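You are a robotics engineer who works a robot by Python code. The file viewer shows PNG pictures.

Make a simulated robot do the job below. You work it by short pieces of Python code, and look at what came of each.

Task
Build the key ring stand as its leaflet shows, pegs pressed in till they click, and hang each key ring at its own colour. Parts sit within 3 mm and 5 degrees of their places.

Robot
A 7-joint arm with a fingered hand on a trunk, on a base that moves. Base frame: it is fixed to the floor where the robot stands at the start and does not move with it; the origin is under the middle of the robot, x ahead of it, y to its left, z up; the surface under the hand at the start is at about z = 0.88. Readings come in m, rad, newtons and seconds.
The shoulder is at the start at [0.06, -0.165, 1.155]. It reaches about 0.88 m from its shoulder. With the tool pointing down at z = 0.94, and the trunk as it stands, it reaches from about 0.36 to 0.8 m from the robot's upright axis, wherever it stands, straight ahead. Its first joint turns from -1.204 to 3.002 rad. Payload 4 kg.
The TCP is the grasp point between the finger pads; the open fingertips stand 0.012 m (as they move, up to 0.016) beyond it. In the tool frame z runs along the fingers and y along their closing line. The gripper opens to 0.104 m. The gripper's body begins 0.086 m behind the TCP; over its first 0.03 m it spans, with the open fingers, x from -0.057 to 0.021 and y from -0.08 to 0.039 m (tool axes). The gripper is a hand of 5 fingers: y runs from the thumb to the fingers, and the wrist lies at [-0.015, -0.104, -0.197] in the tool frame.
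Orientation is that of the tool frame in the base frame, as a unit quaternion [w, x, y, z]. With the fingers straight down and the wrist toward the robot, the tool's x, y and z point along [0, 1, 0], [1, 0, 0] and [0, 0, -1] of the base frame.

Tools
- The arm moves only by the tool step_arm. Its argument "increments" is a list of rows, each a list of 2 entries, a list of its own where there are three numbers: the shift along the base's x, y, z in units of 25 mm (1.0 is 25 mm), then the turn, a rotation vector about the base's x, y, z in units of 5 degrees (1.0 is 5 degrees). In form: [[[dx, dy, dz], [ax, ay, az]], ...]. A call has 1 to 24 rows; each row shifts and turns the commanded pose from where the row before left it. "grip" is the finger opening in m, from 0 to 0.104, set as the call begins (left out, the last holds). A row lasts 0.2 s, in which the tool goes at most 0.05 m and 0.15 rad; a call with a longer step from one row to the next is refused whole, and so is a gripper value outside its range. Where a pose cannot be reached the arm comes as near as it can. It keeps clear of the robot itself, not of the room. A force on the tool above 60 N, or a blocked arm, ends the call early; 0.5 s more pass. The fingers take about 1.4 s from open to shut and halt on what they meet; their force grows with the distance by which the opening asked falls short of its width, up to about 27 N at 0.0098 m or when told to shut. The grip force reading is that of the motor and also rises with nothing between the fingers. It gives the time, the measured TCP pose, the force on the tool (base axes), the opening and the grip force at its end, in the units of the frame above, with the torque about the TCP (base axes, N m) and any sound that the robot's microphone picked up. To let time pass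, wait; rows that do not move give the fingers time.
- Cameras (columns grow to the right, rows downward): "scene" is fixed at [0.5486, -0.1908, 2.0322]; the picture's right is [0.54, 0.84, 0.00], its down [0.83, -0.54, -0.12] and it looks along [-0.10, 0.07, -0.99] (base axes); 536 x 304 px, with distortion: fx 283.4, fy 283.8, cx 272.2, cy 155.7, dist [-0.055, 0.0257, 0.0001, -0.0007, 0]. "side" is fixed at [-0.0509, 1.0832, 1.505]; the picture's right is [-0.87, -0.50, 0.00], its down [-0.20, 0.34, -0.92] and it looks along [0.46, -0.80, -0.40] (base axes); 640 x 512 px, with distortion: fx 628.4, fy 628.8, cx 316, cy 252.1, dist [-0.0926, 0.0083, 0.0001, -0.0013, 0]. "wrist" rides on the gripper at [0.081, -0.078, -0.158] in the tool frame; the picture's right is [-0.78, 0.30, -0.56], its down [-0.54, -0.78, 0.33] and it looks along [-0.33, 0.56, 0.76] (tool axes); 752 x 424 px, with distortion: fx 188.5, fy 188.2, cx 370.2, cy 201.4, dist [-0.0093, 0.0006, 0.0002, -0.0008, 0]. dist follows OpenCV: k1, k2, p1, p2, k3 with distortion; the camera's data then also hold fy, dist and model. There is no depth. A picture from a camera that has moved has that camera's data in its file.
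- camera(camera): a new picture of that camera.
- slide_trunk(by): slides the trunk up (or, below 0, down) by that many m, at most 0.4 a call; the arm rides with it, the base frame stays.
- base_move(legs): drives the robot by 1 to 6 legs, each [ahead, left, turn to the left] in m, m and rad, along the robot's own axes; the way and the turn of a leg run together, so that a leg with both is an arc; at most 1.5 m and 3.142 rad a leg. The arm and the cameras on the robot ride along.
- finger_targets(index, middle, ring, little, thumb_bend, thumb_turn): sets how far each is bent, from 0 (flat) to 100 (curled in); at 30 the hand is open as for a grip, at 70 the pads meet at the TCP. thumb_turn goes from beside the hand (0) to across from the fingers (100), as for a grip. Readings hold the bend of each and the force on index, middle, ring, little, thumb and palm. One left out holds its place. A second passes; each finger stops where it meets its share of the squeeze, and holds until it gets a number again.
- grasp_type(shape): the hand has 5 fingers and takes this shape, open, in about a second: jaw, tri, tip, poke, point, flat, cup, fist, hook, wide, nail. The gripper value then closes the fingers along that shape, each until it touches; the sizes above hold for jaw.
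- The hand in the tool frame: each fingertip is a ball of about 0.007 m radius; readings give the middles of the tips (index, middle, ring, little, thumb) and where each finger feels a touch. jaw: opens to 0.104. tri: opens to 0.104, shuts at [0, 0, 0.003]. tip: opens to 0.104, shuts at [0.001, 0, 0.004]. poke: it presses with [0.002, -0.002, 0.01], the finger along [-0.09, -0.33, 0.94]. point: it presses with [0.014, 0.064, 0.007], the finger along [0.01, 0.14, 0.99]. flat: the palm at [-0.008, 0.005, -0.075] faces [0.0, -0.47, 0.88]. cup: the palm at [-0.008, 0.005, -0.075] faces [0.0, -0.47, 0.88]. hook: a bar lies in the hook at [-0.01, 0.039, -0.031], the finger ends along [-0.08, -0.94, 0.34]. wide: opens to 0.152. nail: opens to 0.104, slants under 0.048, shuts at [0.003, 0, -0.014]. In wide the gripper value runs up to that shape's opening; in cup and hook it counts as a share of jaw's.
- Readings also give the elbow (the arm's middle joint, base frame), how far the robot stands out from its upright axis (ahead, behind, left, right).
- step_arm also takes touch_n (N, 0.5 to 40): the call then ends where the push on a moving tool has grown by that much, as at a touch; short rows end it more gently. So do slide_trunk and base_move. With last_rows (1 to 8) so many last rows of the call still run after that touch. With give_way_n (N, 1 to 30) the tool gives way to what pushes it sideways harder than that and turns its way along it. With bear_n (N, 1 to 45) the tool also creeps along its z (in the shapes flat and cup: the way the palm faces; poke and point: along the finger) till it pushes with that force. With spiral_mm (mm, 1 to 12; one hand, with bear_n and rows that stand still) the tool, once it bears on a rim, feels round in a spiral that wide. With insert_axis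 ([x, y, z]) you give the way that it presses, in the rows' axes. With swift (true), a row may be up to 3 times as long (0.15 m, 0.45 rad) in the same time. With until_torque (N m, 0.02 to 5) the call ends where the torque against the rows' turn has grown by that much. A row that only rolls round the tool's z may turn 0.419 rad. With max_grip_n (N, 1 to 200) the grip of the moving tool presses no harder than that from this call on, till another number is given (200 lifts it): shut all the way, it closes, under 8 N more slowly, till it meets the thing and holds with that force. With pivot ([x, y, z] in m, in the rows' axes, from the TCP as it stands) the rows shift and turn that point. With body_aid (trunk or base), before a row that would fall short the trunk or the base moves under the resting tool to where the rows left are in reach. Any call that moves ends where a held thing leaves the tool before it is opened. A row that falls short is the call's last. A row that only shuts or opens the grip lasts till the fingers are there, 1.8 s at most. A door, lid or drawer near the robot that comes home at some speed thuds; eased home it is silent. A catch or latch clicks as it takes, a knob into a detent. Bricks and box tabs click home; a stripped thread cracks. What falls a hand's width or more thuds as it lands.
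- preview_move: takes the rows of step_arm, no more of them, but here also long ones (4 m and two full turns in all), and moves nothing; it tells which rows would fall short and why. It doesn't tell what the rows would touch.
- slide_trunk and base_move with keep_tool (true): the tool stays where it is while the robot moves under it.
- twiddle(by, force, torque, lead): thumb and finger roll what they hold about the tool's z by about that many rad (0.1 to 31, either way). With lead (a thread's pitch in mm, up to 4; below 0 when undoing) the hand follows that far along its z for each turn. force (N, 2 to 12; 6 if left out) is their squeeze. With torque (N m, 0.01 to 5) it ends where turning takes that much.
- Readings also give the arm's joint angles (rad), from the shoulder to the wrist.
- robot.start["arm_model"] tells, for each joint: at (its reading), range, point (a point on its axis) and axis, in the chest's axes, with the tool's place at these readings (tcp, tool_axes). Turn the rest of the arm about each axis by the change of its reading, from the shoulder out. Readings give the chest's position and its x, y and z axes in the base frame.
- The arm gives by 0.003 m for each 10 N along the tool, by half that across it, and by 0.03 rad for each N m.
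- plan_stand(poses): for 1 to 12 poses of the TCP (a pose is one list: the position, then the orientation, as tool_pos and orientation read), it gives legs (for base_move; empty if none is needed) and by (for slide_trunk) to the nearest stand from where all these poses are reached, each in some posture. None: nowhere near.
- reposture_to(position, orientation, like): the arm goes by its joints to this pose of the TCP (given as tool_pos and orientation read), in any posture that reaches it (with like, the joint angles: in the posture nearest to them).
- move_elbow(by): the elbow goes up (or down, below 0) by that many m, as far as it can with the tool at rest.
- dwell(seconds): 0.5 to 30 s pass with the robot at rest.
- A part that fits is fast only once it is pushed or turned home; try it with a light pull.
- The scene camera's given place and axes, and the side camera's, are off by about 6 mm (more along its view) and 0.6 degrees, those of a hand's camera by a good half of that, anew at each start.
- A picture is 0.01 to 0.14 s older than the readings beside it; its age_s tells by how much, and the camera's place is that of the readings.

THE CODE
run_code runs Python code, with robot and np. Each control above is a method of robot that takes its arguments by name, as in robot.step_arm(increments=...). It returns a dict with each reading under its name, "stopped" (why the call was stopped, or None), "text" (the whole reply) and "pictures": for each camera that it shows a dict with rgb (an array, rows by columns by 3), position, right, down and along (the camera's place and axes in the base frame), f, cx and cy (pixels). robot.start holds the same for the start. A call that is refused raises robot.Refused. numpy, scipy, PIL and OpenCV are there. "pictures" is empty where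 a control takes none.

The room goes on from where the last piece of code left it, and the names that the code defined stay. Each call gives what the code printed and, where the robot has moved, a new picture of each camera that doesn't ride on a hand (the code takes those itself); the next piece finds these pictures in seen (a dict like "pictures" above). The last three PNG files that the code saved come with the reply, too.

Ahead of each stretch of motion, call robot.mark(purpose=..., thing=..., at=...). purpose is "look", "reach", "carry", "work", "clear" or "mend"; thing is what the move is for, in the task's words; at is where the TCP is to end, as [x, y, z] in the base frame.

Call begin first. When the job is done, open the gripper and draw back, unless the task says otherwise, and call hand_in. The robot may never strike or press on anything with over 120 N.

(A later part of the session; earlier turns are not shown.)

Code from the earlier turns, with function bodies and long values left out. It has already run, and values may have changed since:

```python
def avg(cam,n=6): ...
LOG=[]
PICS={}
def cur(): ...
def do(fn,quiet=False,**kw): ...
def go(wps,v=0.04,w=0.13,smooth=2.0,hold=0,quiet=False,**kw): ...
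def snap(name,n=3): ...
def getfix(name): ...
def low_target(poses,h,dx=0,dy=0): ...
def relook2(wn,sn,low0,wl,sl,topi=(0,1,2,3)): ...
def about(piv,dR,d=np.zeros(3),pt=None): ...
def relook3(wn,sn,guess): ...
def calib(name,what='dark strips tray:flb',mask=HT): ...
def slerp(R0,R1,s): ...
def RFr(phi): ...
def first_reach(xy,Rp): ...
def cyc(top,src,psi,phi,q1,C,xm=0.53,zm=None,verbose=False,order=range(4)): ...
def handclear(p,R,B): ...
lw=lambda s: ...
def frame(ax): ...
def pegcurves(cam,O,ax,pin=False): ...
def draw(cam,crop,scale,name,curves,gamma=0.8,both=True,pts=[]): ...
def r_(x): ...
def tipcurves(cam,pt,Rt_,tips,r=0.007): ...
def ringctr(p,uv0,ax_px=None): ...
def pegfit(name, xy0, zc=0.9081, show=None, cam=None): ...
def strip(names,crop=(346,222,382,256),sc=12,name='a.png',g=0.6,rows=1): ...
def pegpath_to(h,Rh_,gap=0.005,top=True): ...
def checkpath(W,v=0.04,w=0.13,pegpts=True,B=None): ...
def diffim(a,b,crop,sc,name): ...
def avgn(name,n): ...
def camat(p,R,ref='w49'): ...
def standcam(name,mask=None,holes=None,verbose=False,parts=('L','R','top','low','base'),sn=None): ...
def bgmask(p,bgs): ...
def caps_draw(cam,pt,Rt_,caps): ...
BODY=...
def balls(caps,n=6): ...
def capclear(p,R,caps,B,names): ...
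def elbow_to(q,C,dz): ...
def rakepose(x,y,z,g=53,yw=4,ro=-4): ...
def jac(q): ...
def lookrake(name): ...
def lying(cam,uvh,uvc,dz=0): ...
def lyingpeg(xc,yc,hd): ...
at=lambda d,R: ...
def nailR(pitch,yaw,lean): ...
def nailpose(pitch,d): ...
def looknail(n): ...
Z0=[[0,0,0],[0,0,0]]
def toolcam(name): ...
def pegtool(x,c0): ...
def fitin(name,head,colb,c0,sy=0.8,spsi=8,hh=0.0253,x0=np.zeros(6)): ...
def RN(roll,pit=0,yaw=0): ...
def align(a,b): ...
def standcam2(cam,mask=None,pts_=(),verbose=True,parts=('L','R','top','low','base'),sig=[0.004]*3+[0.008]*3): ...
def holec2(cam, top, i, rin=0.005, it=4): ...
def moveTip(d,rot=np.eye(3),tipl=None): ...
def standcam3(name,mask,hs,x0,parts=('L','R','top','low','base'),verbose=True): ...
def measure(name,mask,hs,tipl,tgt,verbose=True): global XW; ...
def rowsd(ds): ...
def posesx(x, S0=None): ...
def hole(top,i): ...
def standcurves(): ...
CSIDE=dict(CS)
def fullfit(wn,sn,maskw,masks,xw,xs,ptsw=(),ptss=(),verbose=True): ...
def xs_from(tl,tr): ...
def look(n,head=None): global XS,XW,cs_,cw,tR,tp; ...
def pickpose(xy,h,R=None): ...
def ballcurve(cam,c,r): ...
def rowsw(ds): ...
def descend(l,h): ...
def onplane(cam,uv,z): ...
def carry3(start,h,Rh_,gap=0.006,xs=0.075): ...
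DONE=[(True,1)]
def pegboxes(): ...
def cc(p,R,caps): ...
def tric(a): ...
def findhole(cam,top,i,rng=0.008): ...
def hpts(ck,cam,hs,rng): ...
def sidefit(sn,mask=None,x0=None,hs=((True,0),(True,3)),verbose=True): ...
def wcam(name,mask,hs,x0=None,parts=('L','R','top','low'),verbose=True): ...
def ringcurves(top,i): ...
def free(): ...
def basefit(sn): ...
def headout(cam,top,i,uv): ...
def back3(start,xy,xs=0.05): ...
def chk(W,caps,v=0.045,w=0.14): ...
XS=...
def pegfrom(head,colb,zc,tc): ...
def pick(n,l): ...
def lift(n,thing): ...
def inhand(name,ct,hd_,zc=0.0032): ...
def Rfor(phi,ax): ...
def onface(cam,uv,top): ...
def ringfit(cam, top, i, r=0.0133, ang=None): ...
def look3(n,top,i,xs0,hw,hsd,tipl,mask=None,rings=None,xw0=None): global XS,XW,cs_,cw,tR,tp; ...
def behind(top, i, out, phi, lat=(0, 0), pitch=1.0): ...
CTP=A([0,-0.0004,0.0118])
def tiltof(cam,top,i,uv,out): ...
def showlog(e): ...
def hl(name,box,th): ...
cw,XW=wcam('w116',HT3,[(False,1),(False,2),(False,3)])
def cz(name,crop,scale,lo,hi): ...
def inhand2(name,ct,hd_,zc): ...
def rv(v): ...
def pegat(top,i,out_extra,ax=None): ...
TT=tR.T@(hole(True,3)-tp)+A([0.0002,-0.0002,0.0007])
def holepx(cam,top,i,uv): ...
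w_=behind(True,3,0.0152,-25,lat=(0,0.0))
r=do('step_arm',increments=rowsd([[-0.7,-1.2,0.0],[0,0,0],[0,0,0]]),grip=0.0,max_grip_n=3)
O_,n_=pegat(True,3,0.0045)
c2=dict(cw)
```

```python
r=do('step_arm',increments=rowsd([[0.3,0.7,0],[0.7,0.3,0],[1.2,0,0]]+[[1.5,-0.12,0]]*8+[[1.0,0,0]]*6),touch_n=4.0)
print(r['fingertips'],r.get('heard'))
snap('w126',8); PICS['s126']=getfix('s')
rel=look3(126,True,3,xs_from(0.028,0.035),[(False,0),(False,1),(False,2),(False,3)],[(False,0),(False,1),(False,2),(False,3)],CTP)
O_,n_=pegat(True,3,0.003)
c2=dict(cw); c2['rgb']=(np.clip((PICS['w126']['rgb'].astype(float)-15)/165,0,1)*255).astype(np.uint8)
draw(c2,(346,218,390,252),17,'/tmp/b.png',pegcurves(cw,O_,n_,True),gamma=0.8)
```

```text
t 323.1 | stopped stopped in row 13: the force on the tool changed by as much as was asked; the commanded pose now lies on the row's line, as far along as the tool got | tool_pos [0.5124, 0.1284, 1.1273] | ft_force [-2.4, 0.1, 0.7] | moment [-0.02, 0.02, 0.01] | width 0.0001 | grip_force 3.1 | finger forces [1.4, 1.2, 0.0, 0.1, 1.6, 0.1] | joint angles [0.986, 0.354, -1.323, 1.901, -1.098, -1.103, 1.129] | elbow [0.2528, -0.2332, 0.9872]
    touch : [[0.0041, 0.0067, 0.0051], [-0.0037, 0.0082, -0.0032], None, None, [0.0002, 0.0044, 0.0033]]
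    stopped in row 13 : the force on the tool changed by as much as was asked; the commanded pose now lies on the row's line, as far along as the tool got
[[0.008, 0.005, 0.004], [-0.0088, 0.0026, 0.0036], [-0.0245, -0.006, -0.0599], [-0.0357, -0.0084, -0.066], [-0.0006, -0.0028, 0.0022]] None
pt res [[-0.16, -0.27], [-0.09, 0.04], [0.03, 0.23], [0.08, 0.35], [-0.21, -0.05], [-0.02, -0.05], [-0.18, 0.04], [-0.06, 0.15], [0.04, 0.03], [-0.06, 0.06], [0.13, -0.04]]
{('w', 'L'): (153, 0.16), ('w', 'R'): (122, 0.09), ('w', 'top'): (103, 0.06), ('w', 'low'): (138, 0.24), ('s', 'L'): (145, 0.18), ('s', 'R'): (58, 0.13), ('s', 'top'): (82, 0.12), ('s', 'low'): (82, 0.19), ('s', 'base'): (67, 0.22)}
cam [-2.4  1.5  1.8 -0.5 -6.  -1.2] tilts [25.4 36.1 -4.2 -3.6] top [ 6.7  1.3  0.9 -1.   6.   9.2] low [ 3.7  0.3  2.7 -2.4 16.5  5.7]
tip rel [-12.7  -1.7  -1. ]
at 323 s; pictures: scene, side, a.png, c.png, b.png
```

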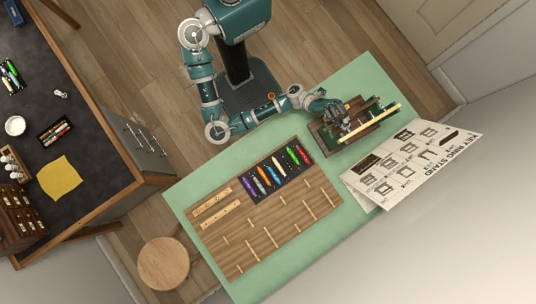

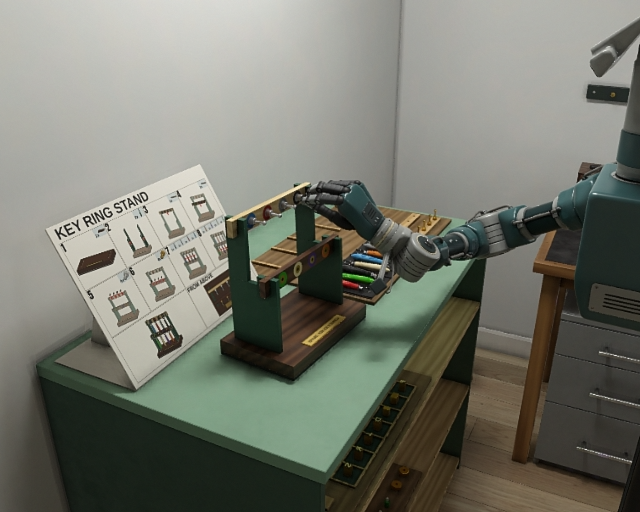

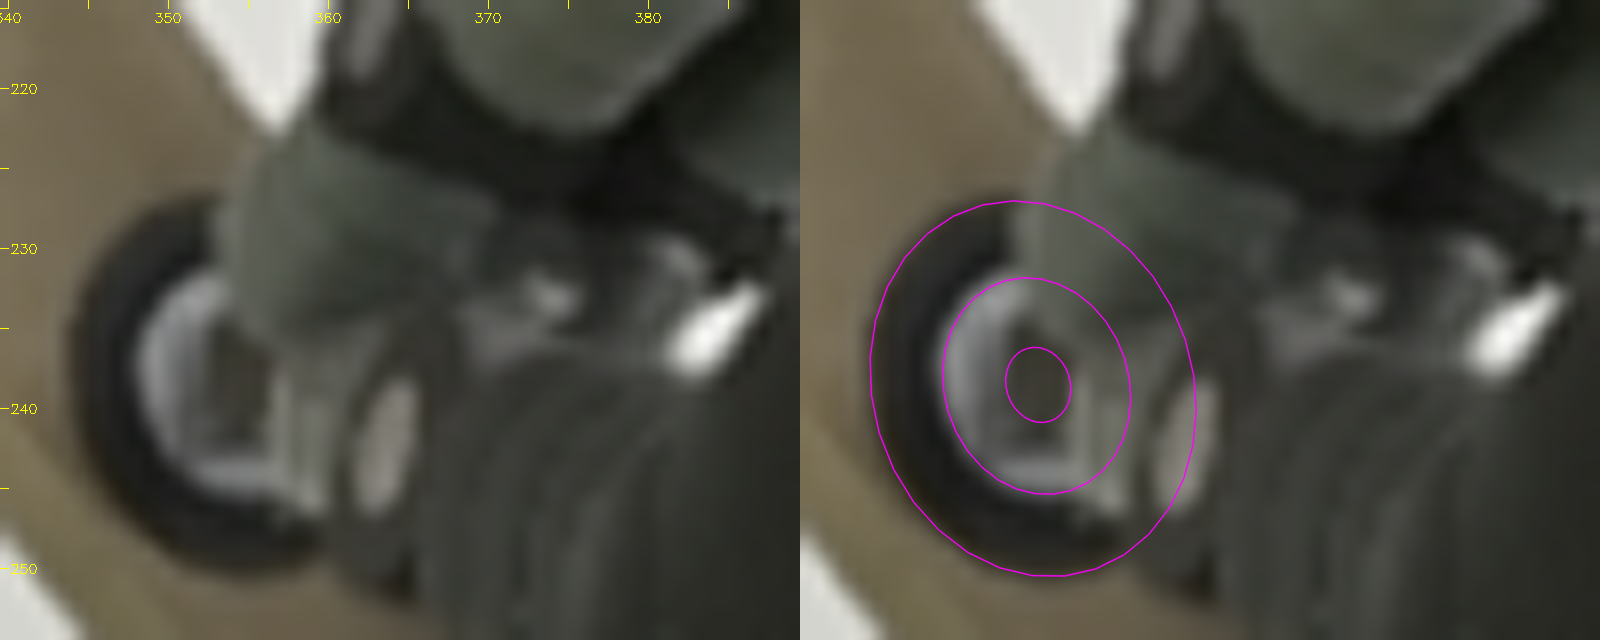

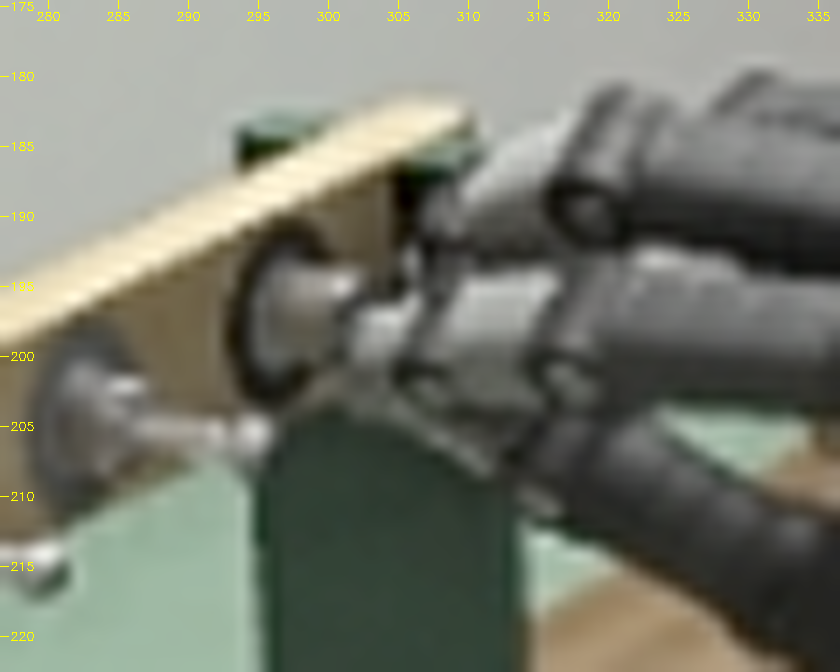

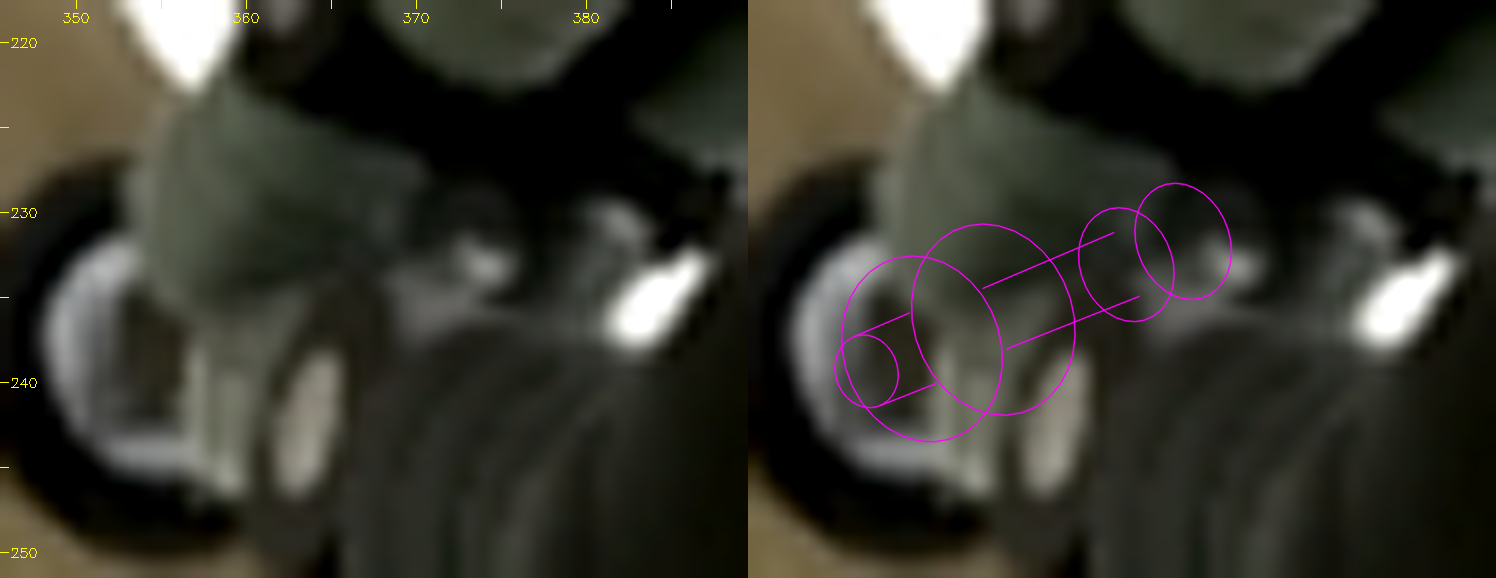

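```python
r=do('step_arm',increments=rowsd([[0.7,0.5,-0.1],[0.8,0.4,-0.1],[0.8,0.3,0]]+[[0.8,0,0]]*8),touch_n=6.5)
print(r['fingertips'],r.get('heard'))
snap('w127',8); PICS['s127']=getfix('s')
rel=look3(127,True,3,XS,[(False,0),(False,1),(False,2),(False,3)],[(False,0),(False,1),(False,2),(False,3)],CTP)
O_,n_=pegat(True,3,0.0)
c2=dict(cw); c2['rgb']=(np.clip((PICS['w127']['rgb'].astype(float)-15)/165,0,1)*255).astype(np.uint8)
draw(c2,(346,218,390,252),17,'/tmp/b.png',pegcurves(cw,O_,n_,True),gamma=0.8)
```

```text
t 325.4 | stopped None | tool_pos [0.5165, 0.1314, 1.127] | ft_force [-6.9, -0.2, 0.2] | moment [-0.02, 0.0, 0.01] | width 0.0001 | grip_force 3.2 | finger forces [1.9, 5.1, 0.0, 0.1, 3.5, 0.0] | joint angles [0.99, 0.347, -1.319, 1.876, -1.103, -1.089, 1.145] | elbow [0.2518, -0.2308, 0.9846]
    touch : [[0.0034, 0.007, 0.0074], [-0.0037, 0.003, 0.0059], None, None, [0.0001, 0.0028, 0.0055]]
[[0.008, 0.005, 0.004], [-0.0093, 0.0014, 0.0017], [-0.0245, -0.006, -0.0599], [-0.0357, -0.0084, -0.066], [-0.0006, -0.0028, 0.0022]] None
pt res [[-0.24, -0.28], [-0.05, -0.02], [0.07, 0.17], [0.06, 0.27], [-0.06, -0.15], [-0.01, -0.06], [-0.18, -0.01], [-0.31, 0.24], [0.02, 0.0], [-0.09, 0.11], [0.05, -0.07]]
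{('w', 'L'): (149, 0.22), ('w', 'R'): (114, 0.15), ('w', 'top'): (107, 0.05), ('w', 'low'): (139, 0.22), ('s', 'L'): (145, 0.19), ('s', 'R'): (59, 0.18), ('s', 'top'): (77, 0.11), ('s', 'low'): (83, 0.19), ('s', 'base'): (70, 0.21)}
cam [-3.1  1.5  0.5 -1.8 -5.9 -0.9] tilts [29.6 34.6 -7.  -9.5] top [ 7.9  2.   0.9  0.4 12.3 10.8] low [ 4.5  0.7  2.9 -2.7  9.2  7.3]
tip rel [-9.7  0.3 -1. ]
at 325 s; pictures: scene, side, a.png, c.png, b.png
```

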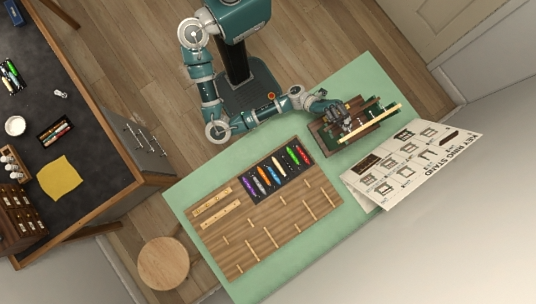

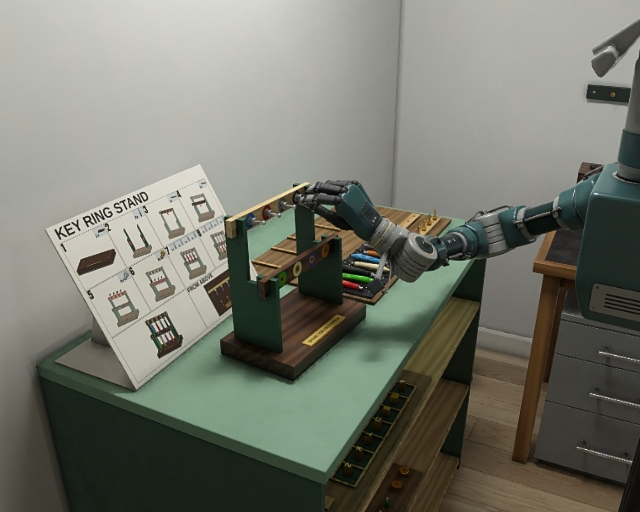

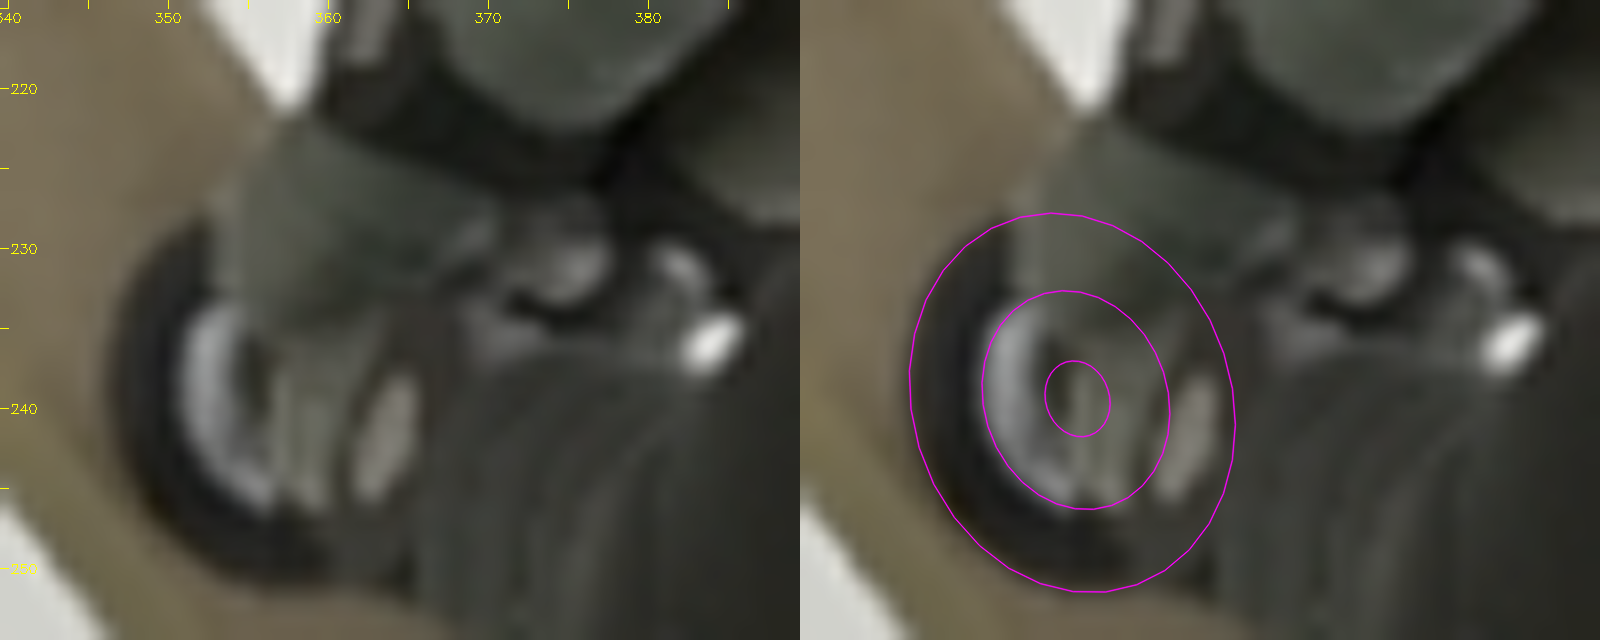

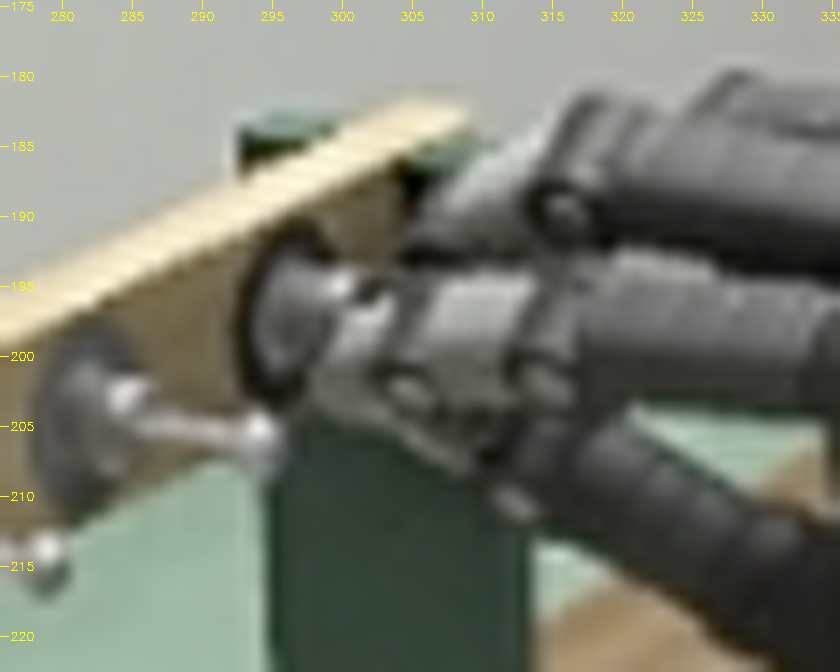

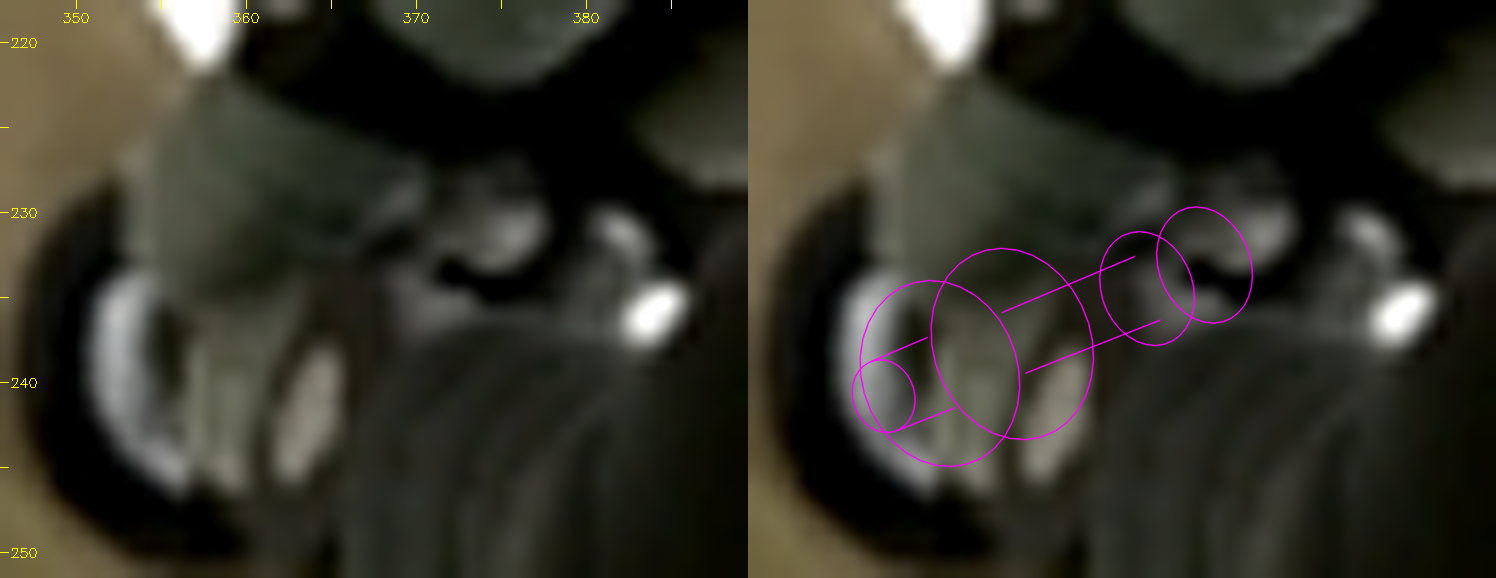

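```python
for o in (0.028,0.029,0.030): tiltof(cw,True,3,(374.0,229.8),o)
s_=dict(CSIDE); s_['rgb']=avg('side',12)['rgb']
O_,n_=pegat(True,3,0.002)
draw(s_,(288,184,320,210),24,'/tmp/c.png',pegcurves(s_,O_,n_,True),gamma=0.8)
for e in LOG[-200:]:
    r_=[x for x in e if isinstance(x,dict) and 'width' in x][0]
    if r_.get('heard'): print(r_['t'],r_['heard'],r_['ft_force'],r_['fingertips'],r_['touch'],r_['finger forces'])
```

```text
head offset y,z mm [0.9 4.8] tilt 10.1
head offset y,z mm [1.2 4. ] tilt 8.3
head offset y,z mm [1.4 3.2] tilt 6.7
Traceback (most recent call last):
  File "code256", line 7, in <module>
    if r_.get('heard'): print(r_['t'],r_['heard'],r_['ft_force'],r_['fingertips'],r_['touch'],r_['finger forces'])
                                                                                  ~~^^^^^^^^^
KeyError: 'touch'
at 325 s; pictures: c.png
```

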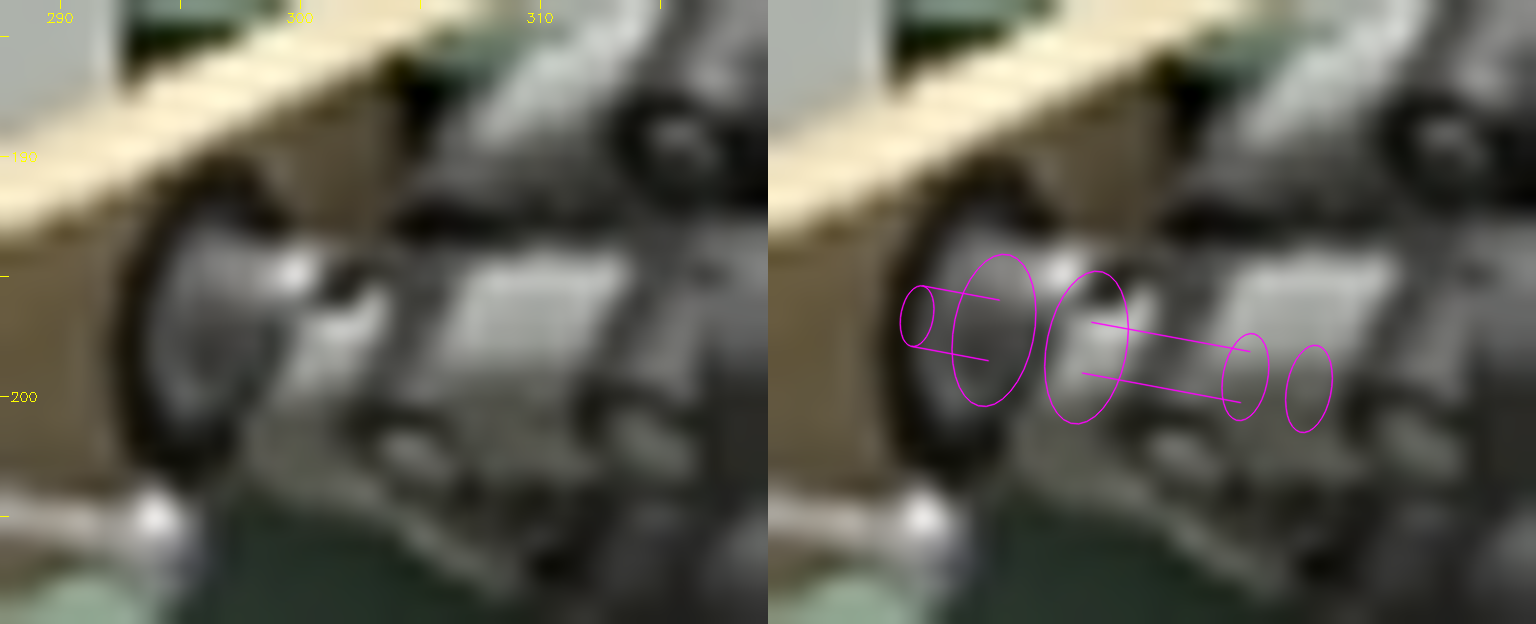

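```python
r=do('step_arm',increments=rowsd([[-1.0,-0.3,-0.8],[-0.5,-0.3,-1.0],[0,-0.2,-0.9]]))
print(r['fingertips'],r.get('heard'))
snap('w128',10); PICS['s128']=getfix('s')
rel=look3(128,True,3,XS,[(False,0),(False,1),(False,2),(False,3)],[(False,0),(False,1),(False,2),(False,3)],CTP)
O_,n_=pegat(True,3,0.002)
c2=dict(cw); c2['rgb']=(np.clip((PICS['w128']['rgb'].astype(float)-15)/135,0,1)*255).astype(np.uint8)
draw(c2,(346,218,390,252),17,'/tmp/b.png',pegcurves(cw,O_,n_,True),gamma=0.8)
```

```text
t 326.5 | stopped None | tool_pos [0.5167, 0.1296, 1.1257] | ft_force [-4.1, 0.4, 0.8] | moment [-0.01, -0.01, 0.0] | width 0.0001 | grip_force 2.9 | finger forces [2.6, 3.4, 0.1, 0.0, 2.3, 0.0] | joint angles [0.984, 0.353, -1.319, 1.878, -1.108, -1.089, 1.15] | elbow [0.2526, -0.2352, 0.9866]
    touch : [[0.0045, 0.0071, 0.0098], [-0.0044, 0.0029, 0.0066], None, None, [-0.0011, 0.0019, 0.0041]]
[[0.0094, 0.0062, 0.005], [-0.0089, 0.0019, 0.0034], [-0.0245, -0.006, -0.0599], [-0.0357, -0.0084, -0.066], [-0.0006, -0.0028, 0.0022]] None
pt res [[-0.13, -0.23], [-0.05, -0.05], [0.13, 0.1], [0.13, 0.2], [-0.07, -0.12], [-0.05, -0.0], [-0.19, 0.0], [-0.25, 0.19], [-0.0, 0.0], [-0.05, 0.11], [0.08, -0.04]]
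{('w', 'L'): (147, 0.21), ('w', 'R'): (117, 0.19), ('w', 'top'): (105, 0.06), ('w', 'low'): (120, 0.12), ('s', 'L'): (142, 0.16), ('s', 'R'): (61, 0.26), ('s', 'top'): (80, 0.11), ('s', 'low'): (80, 0.18), ('s', 'base'): (67, 0.22)}
cam [-2.  -0.3  0.8 -0.5 -8.2  1.9] tilts [30.2 34.7 -4.  -7.3] top [ 8.1  1.2  1.   0.1 10.9 14.1] low [ 4.8  0.2  3.1 -2.7 34.4  8.8]
tip rel [-9.6 -0.6 -2.8]
at 327 s; pictures: scene, side, a.png, c.png, b.png
```

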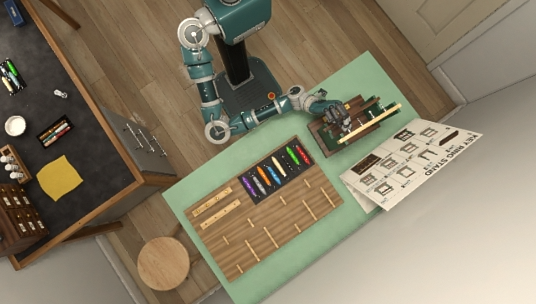

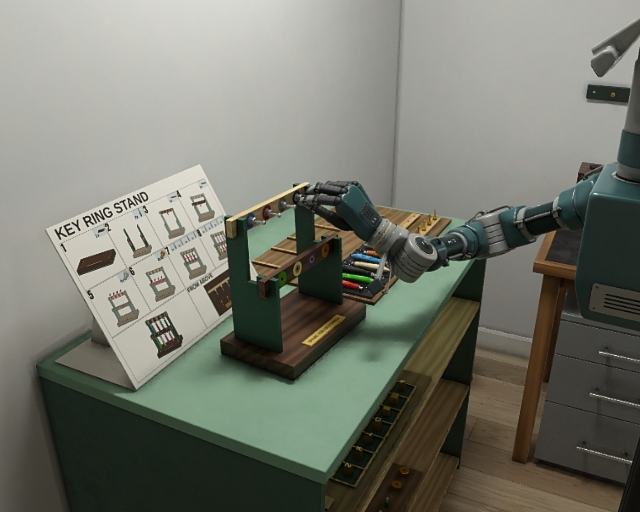

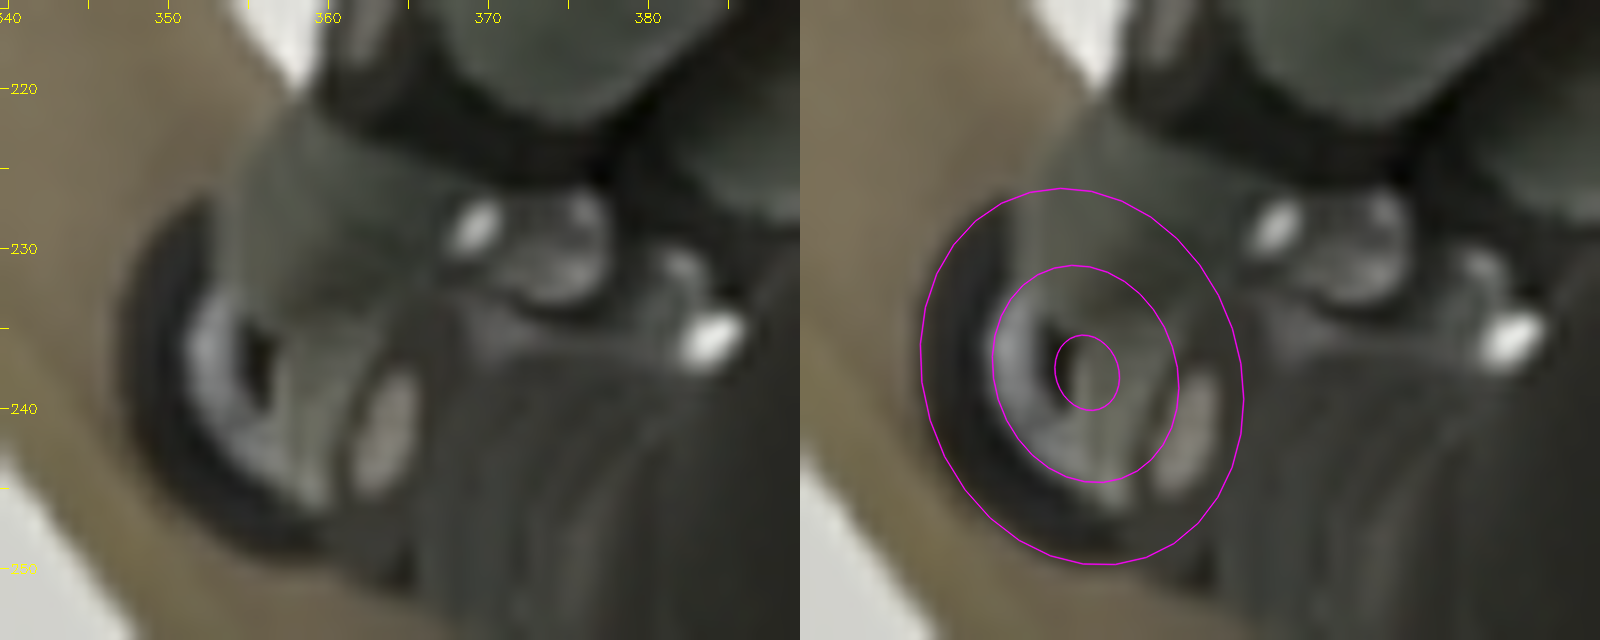

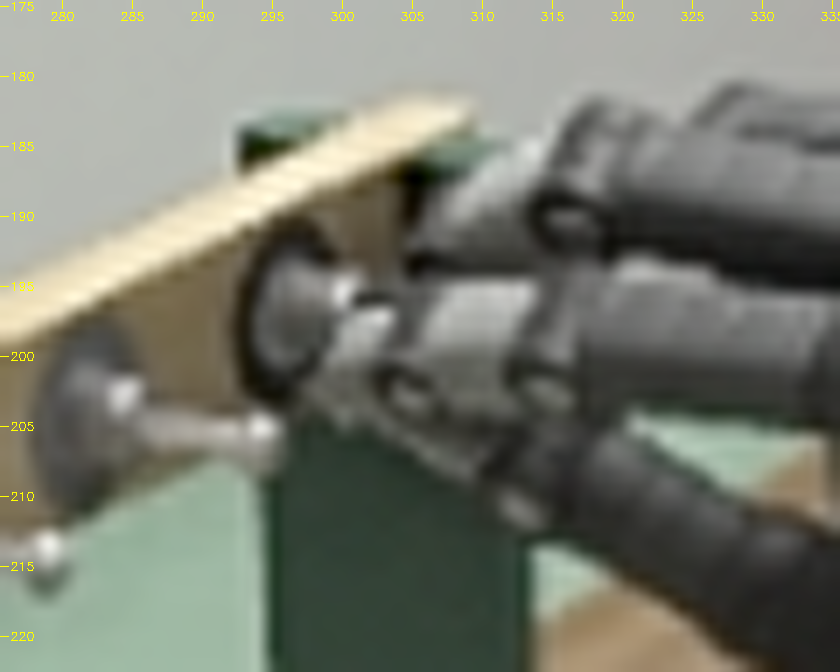

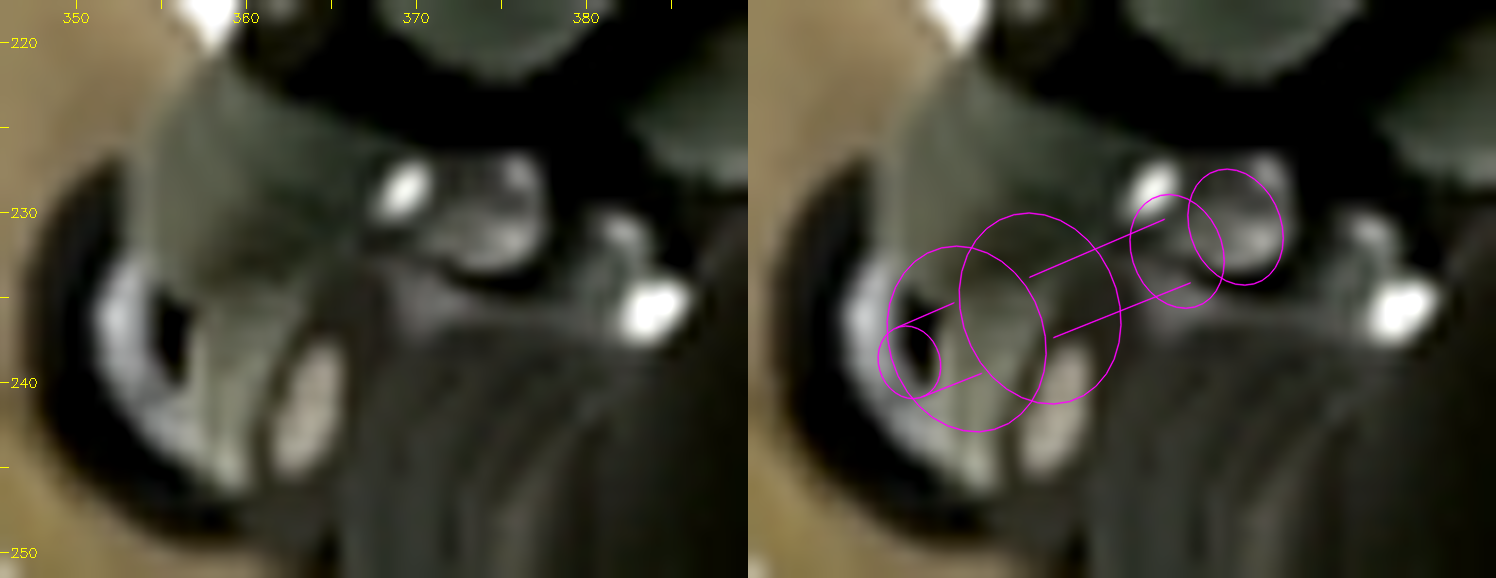

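```python
r=do('step_arm',increments=rowsd([[0.2,-0.1,-0.7],[0.5,-0.1,-0.6]]+[[0.7,0,0]]*7),touch_n=4.8)
print(r['fingertips'],r.get('heard'))
snap('w129',10); PICS['s129']=getfix('s')
rel=look3(129,True,3,XS,[(False,0),(False,1),(False,2),(False,3)],[(False,0),(False,1),(False,2),(False,3)],CTP)
O_,n_=pegat(True,3,0.0)
c2=dict(cw); c2['rgb']=(np.clip((PICS['w129']['rgb'].astype(float)-15)/135,0,1)*255).astype(np.uint8)
draw(c2,(346,218,390,252),17,'/tmp/b.png',pegcurves(cw,O_,n_,True),gamma=0.8)
```

```text
t 328.7 | stopped None | tool_pos [0.5216, 0.1309, 1.1246] | ft_force [-6.8, 0.3, -0.2] | moment [-0.02, -0.03, 0.05] | width 0.0001 | grip_force 3.0 | finger forces [2.7, 5.0, 0.0, 0.0, 2.5, 0.0] | joint angles [0.986, 0.349, -1.318, 1.861, -1.114, -1.08, 1.164] | elbow [0.2525, -0.2324, 0.9854]
    touch : [[0.0052, 0.0065, 0.0093], [-0.0041, 0.0026, 0.0059], None, None, [-0.0009, 0.0015, 0.0042]]
    heard : snap
[[0.0092, 0.0055, 0.0044], [-0.0086, 0.0015, 0.0012], [-0.0245, -0.006, -0.0599], [-0.0357, -0.0084, -0.066], [-0.0006, -0.0028, 0.0022]] snap
pt res [[-0.11, -0.12], [-0.02, -0.08], [0.11, 0.05], [0.1, 0.2], [-0.17, -0.16], [-0.13, 0.12], [-0.3, 0.03], [-0.28, 0.2], [0.01, 0.03], [-0.07, 0.06], [0.14, -0.06]]
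{('w', 'L'): (129, 0.2), ('w', 'R'): (115, 0.14), ('w', 'top'): (106, 0.05), ('w', 'low'): (134, 0.07), ('s', 'L'): (142, 0.17), ('s', 'R'): (58, 0.18), ('s', 'top'): (75, 0.11), ('s', 'low'): (79, 0.16), ('s', 'base'): (70, 0.22)}
cam [-1.9  1.6  1.1 -2.3 -8.9  0.9] tilts [33.1 39.2 -6.1 -9. ] top [  8.6   1.8   1.2  -0.2 -10.4  10.9] low [ 5.2  0.5  3.4 -3.8 34.4  7.2]
tip rel [-5.3 -0.7 -4.7]
at 329 s; pictures: scene, side, a.png, c.png, b.png
```

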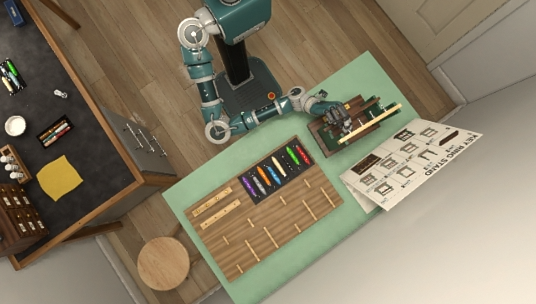

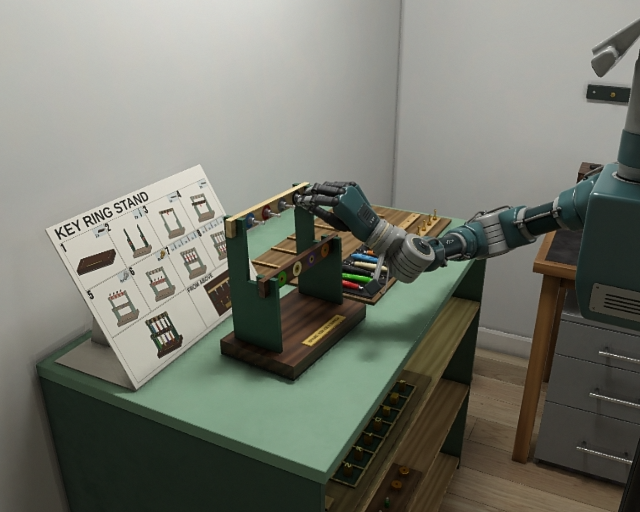

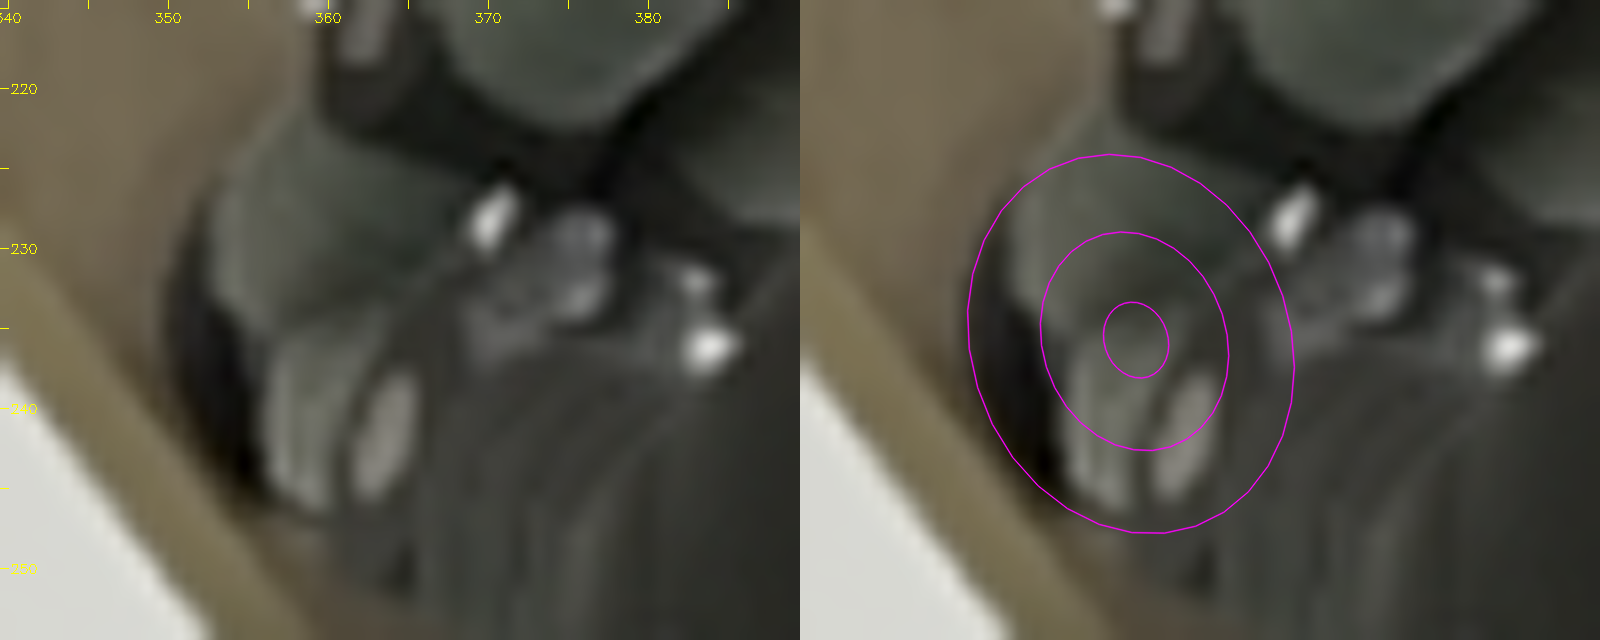

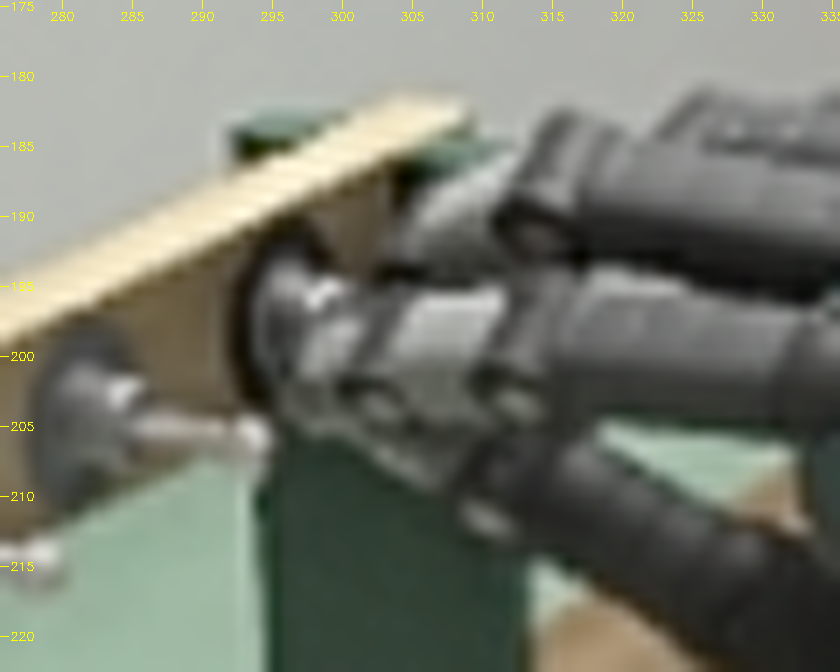

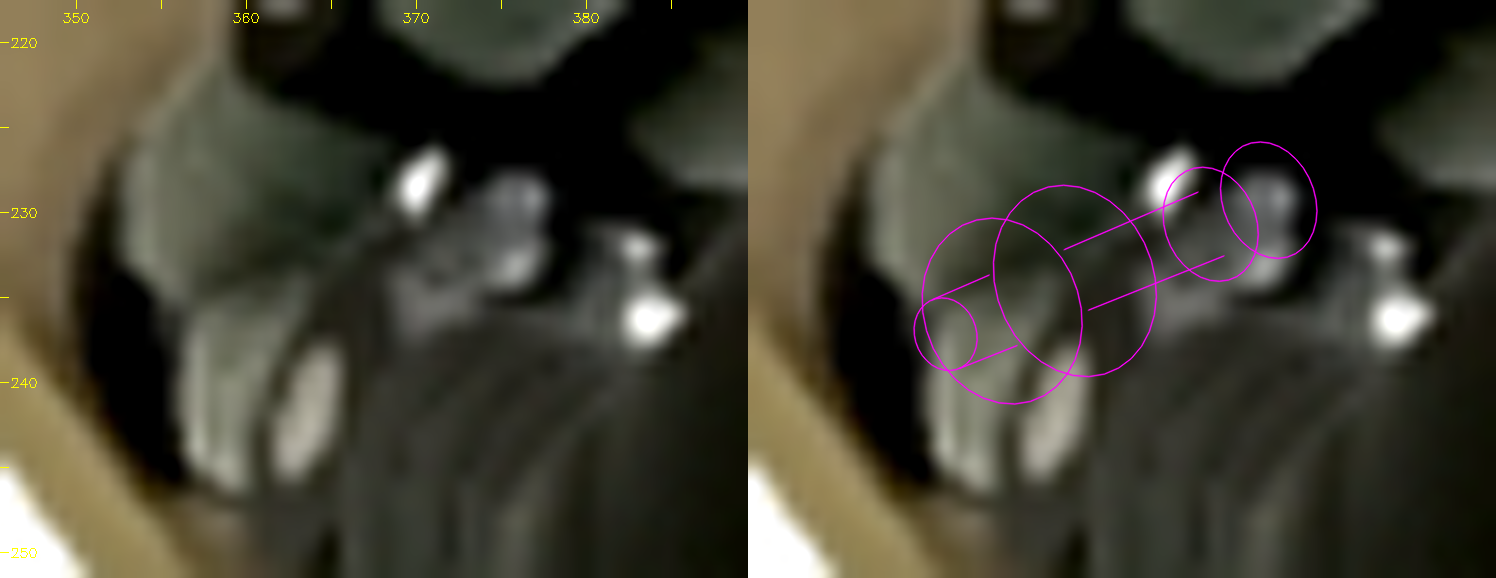

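```python
DONE.append((True,3))
r=do('step_arm',increments=rowsd([[-2,0,0.5],[-3,-0.2,0.3],[-3,-0.3,0],[-3,-0.3,0],[-2.5,-0.2,0],[-2,0,0],[-1.5,0,0]]))
print(r['fingertips'],r.get('heard'))
robot.mark(purpose='clear',thing='silver peg',at=[float(x) for x in np.round(cur()[0],4)])
r=do('step_arm',increments=rowsd([[0,0,0],[0,0,1.5],[0,0,1.5]]),grip=0.02,max_grip_n=12)
snap('w130',10); PICS['s130']=getfix('s')
rel=look3(130,True,3,xs_from(0,0),[(False,0),(False,1),(False,2),(False,3)],[(False,0),(False,1),(False,2),(False,3)],CTP)
O_,n_=pegat(True,3,0.0)
c2=dict(cw); c2['rgb']=(np.clip((PICS['w130']['rgb'].astype(float)-15)/185,0,1)*255).astype(np.uint8)
draw(c2,(346,218,390,252),17,'/tmp/b.png',pegcurves(cw,O_,n_,True),gamma=0.8)
```

```text
t 330.3 | stopped None | tool_pos [0.5071, 0.1292, 1.1235] | ft_force [-0.7, -0.3, 0.2] | moment [-0.03, -0.02, -0.02] | width 0.0001 | grip_force 3.3 | finger forces [1.1, 0.9, 0.1, 0.1, 1.2, 0.0] | joint angles [0.967, 0.356, -1.318, 1.913, -1.112, -1.103, 1.122] | elbow [0.2495, -0.2327, 0.9816]
    touch : [[0.0035, 0.0083, -0.0041], [-0.0032, 0.008, -0.0045], None, None, [0.0002, 0.005, 0.0022]]
[[0.0079, 0.0051, 0.0043], [-0.0089, 0.0029, 0.003], [-0.0245, -0.006, -0.0599], [-0.0357, -0.0084, -0.066], [0.0004, -0.0021, 0.003]] None
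t 331.8 | stopped None | tool_pos [0.5072, 0.1309, 1.1276] | ft_force [-1.0, -0.7, 0.0] | moment [-0.01, -0.01, 0.01] | width 0.0188 | grip_force 0.1 | finger forces [0.0, 0.0, 0.0, 0.0, 0.1, 0.0] | joint angles [0.972, 0.354, -1.312, 1.916, -1.101, -1.101, 1.112] | elbow [0.2527, -0.2335, 0.9784]
pt res [[-0.07, -0.14], [0.02, 0.04], [0.11, 0.05], [0.08, 0.09], [-0.2, -0.09], [0.01, -0.1], [0.2, -0.04], [-0.11, 0.13], [0.03, 0.02], [-0.01, 0.13], [0.05, 0.09]]
{('w', 'L'): (149, 0.19), ('w', 'R'): (123, 0.13), ('w', 'top'): (104, 0.05), ('w', 'low'): (98, 0.07), ('s', 'L'): (137, 0.18), ('s', 'R'): (62, 0.19), ('s', 'top'): (74, 0.1), ('s', 'low'): (84, 0.19), ('s', 'base'): (66, 0.2)}
cam [-3.5  1.   0.6 -1.4 -7.3 -1.4] tilts [-1.2 -2.   0.3  1.3] top [ -1.1   0.5   0.2   0.5 -16.4  -2.2] low [-0.7 -0.3 -0.1  1.1 -8.6 -2.2]
tip rel [-8.9 -1.2 -0.4]
at 332 s; pictures: scene, side, a.png, c.png, b.png
```

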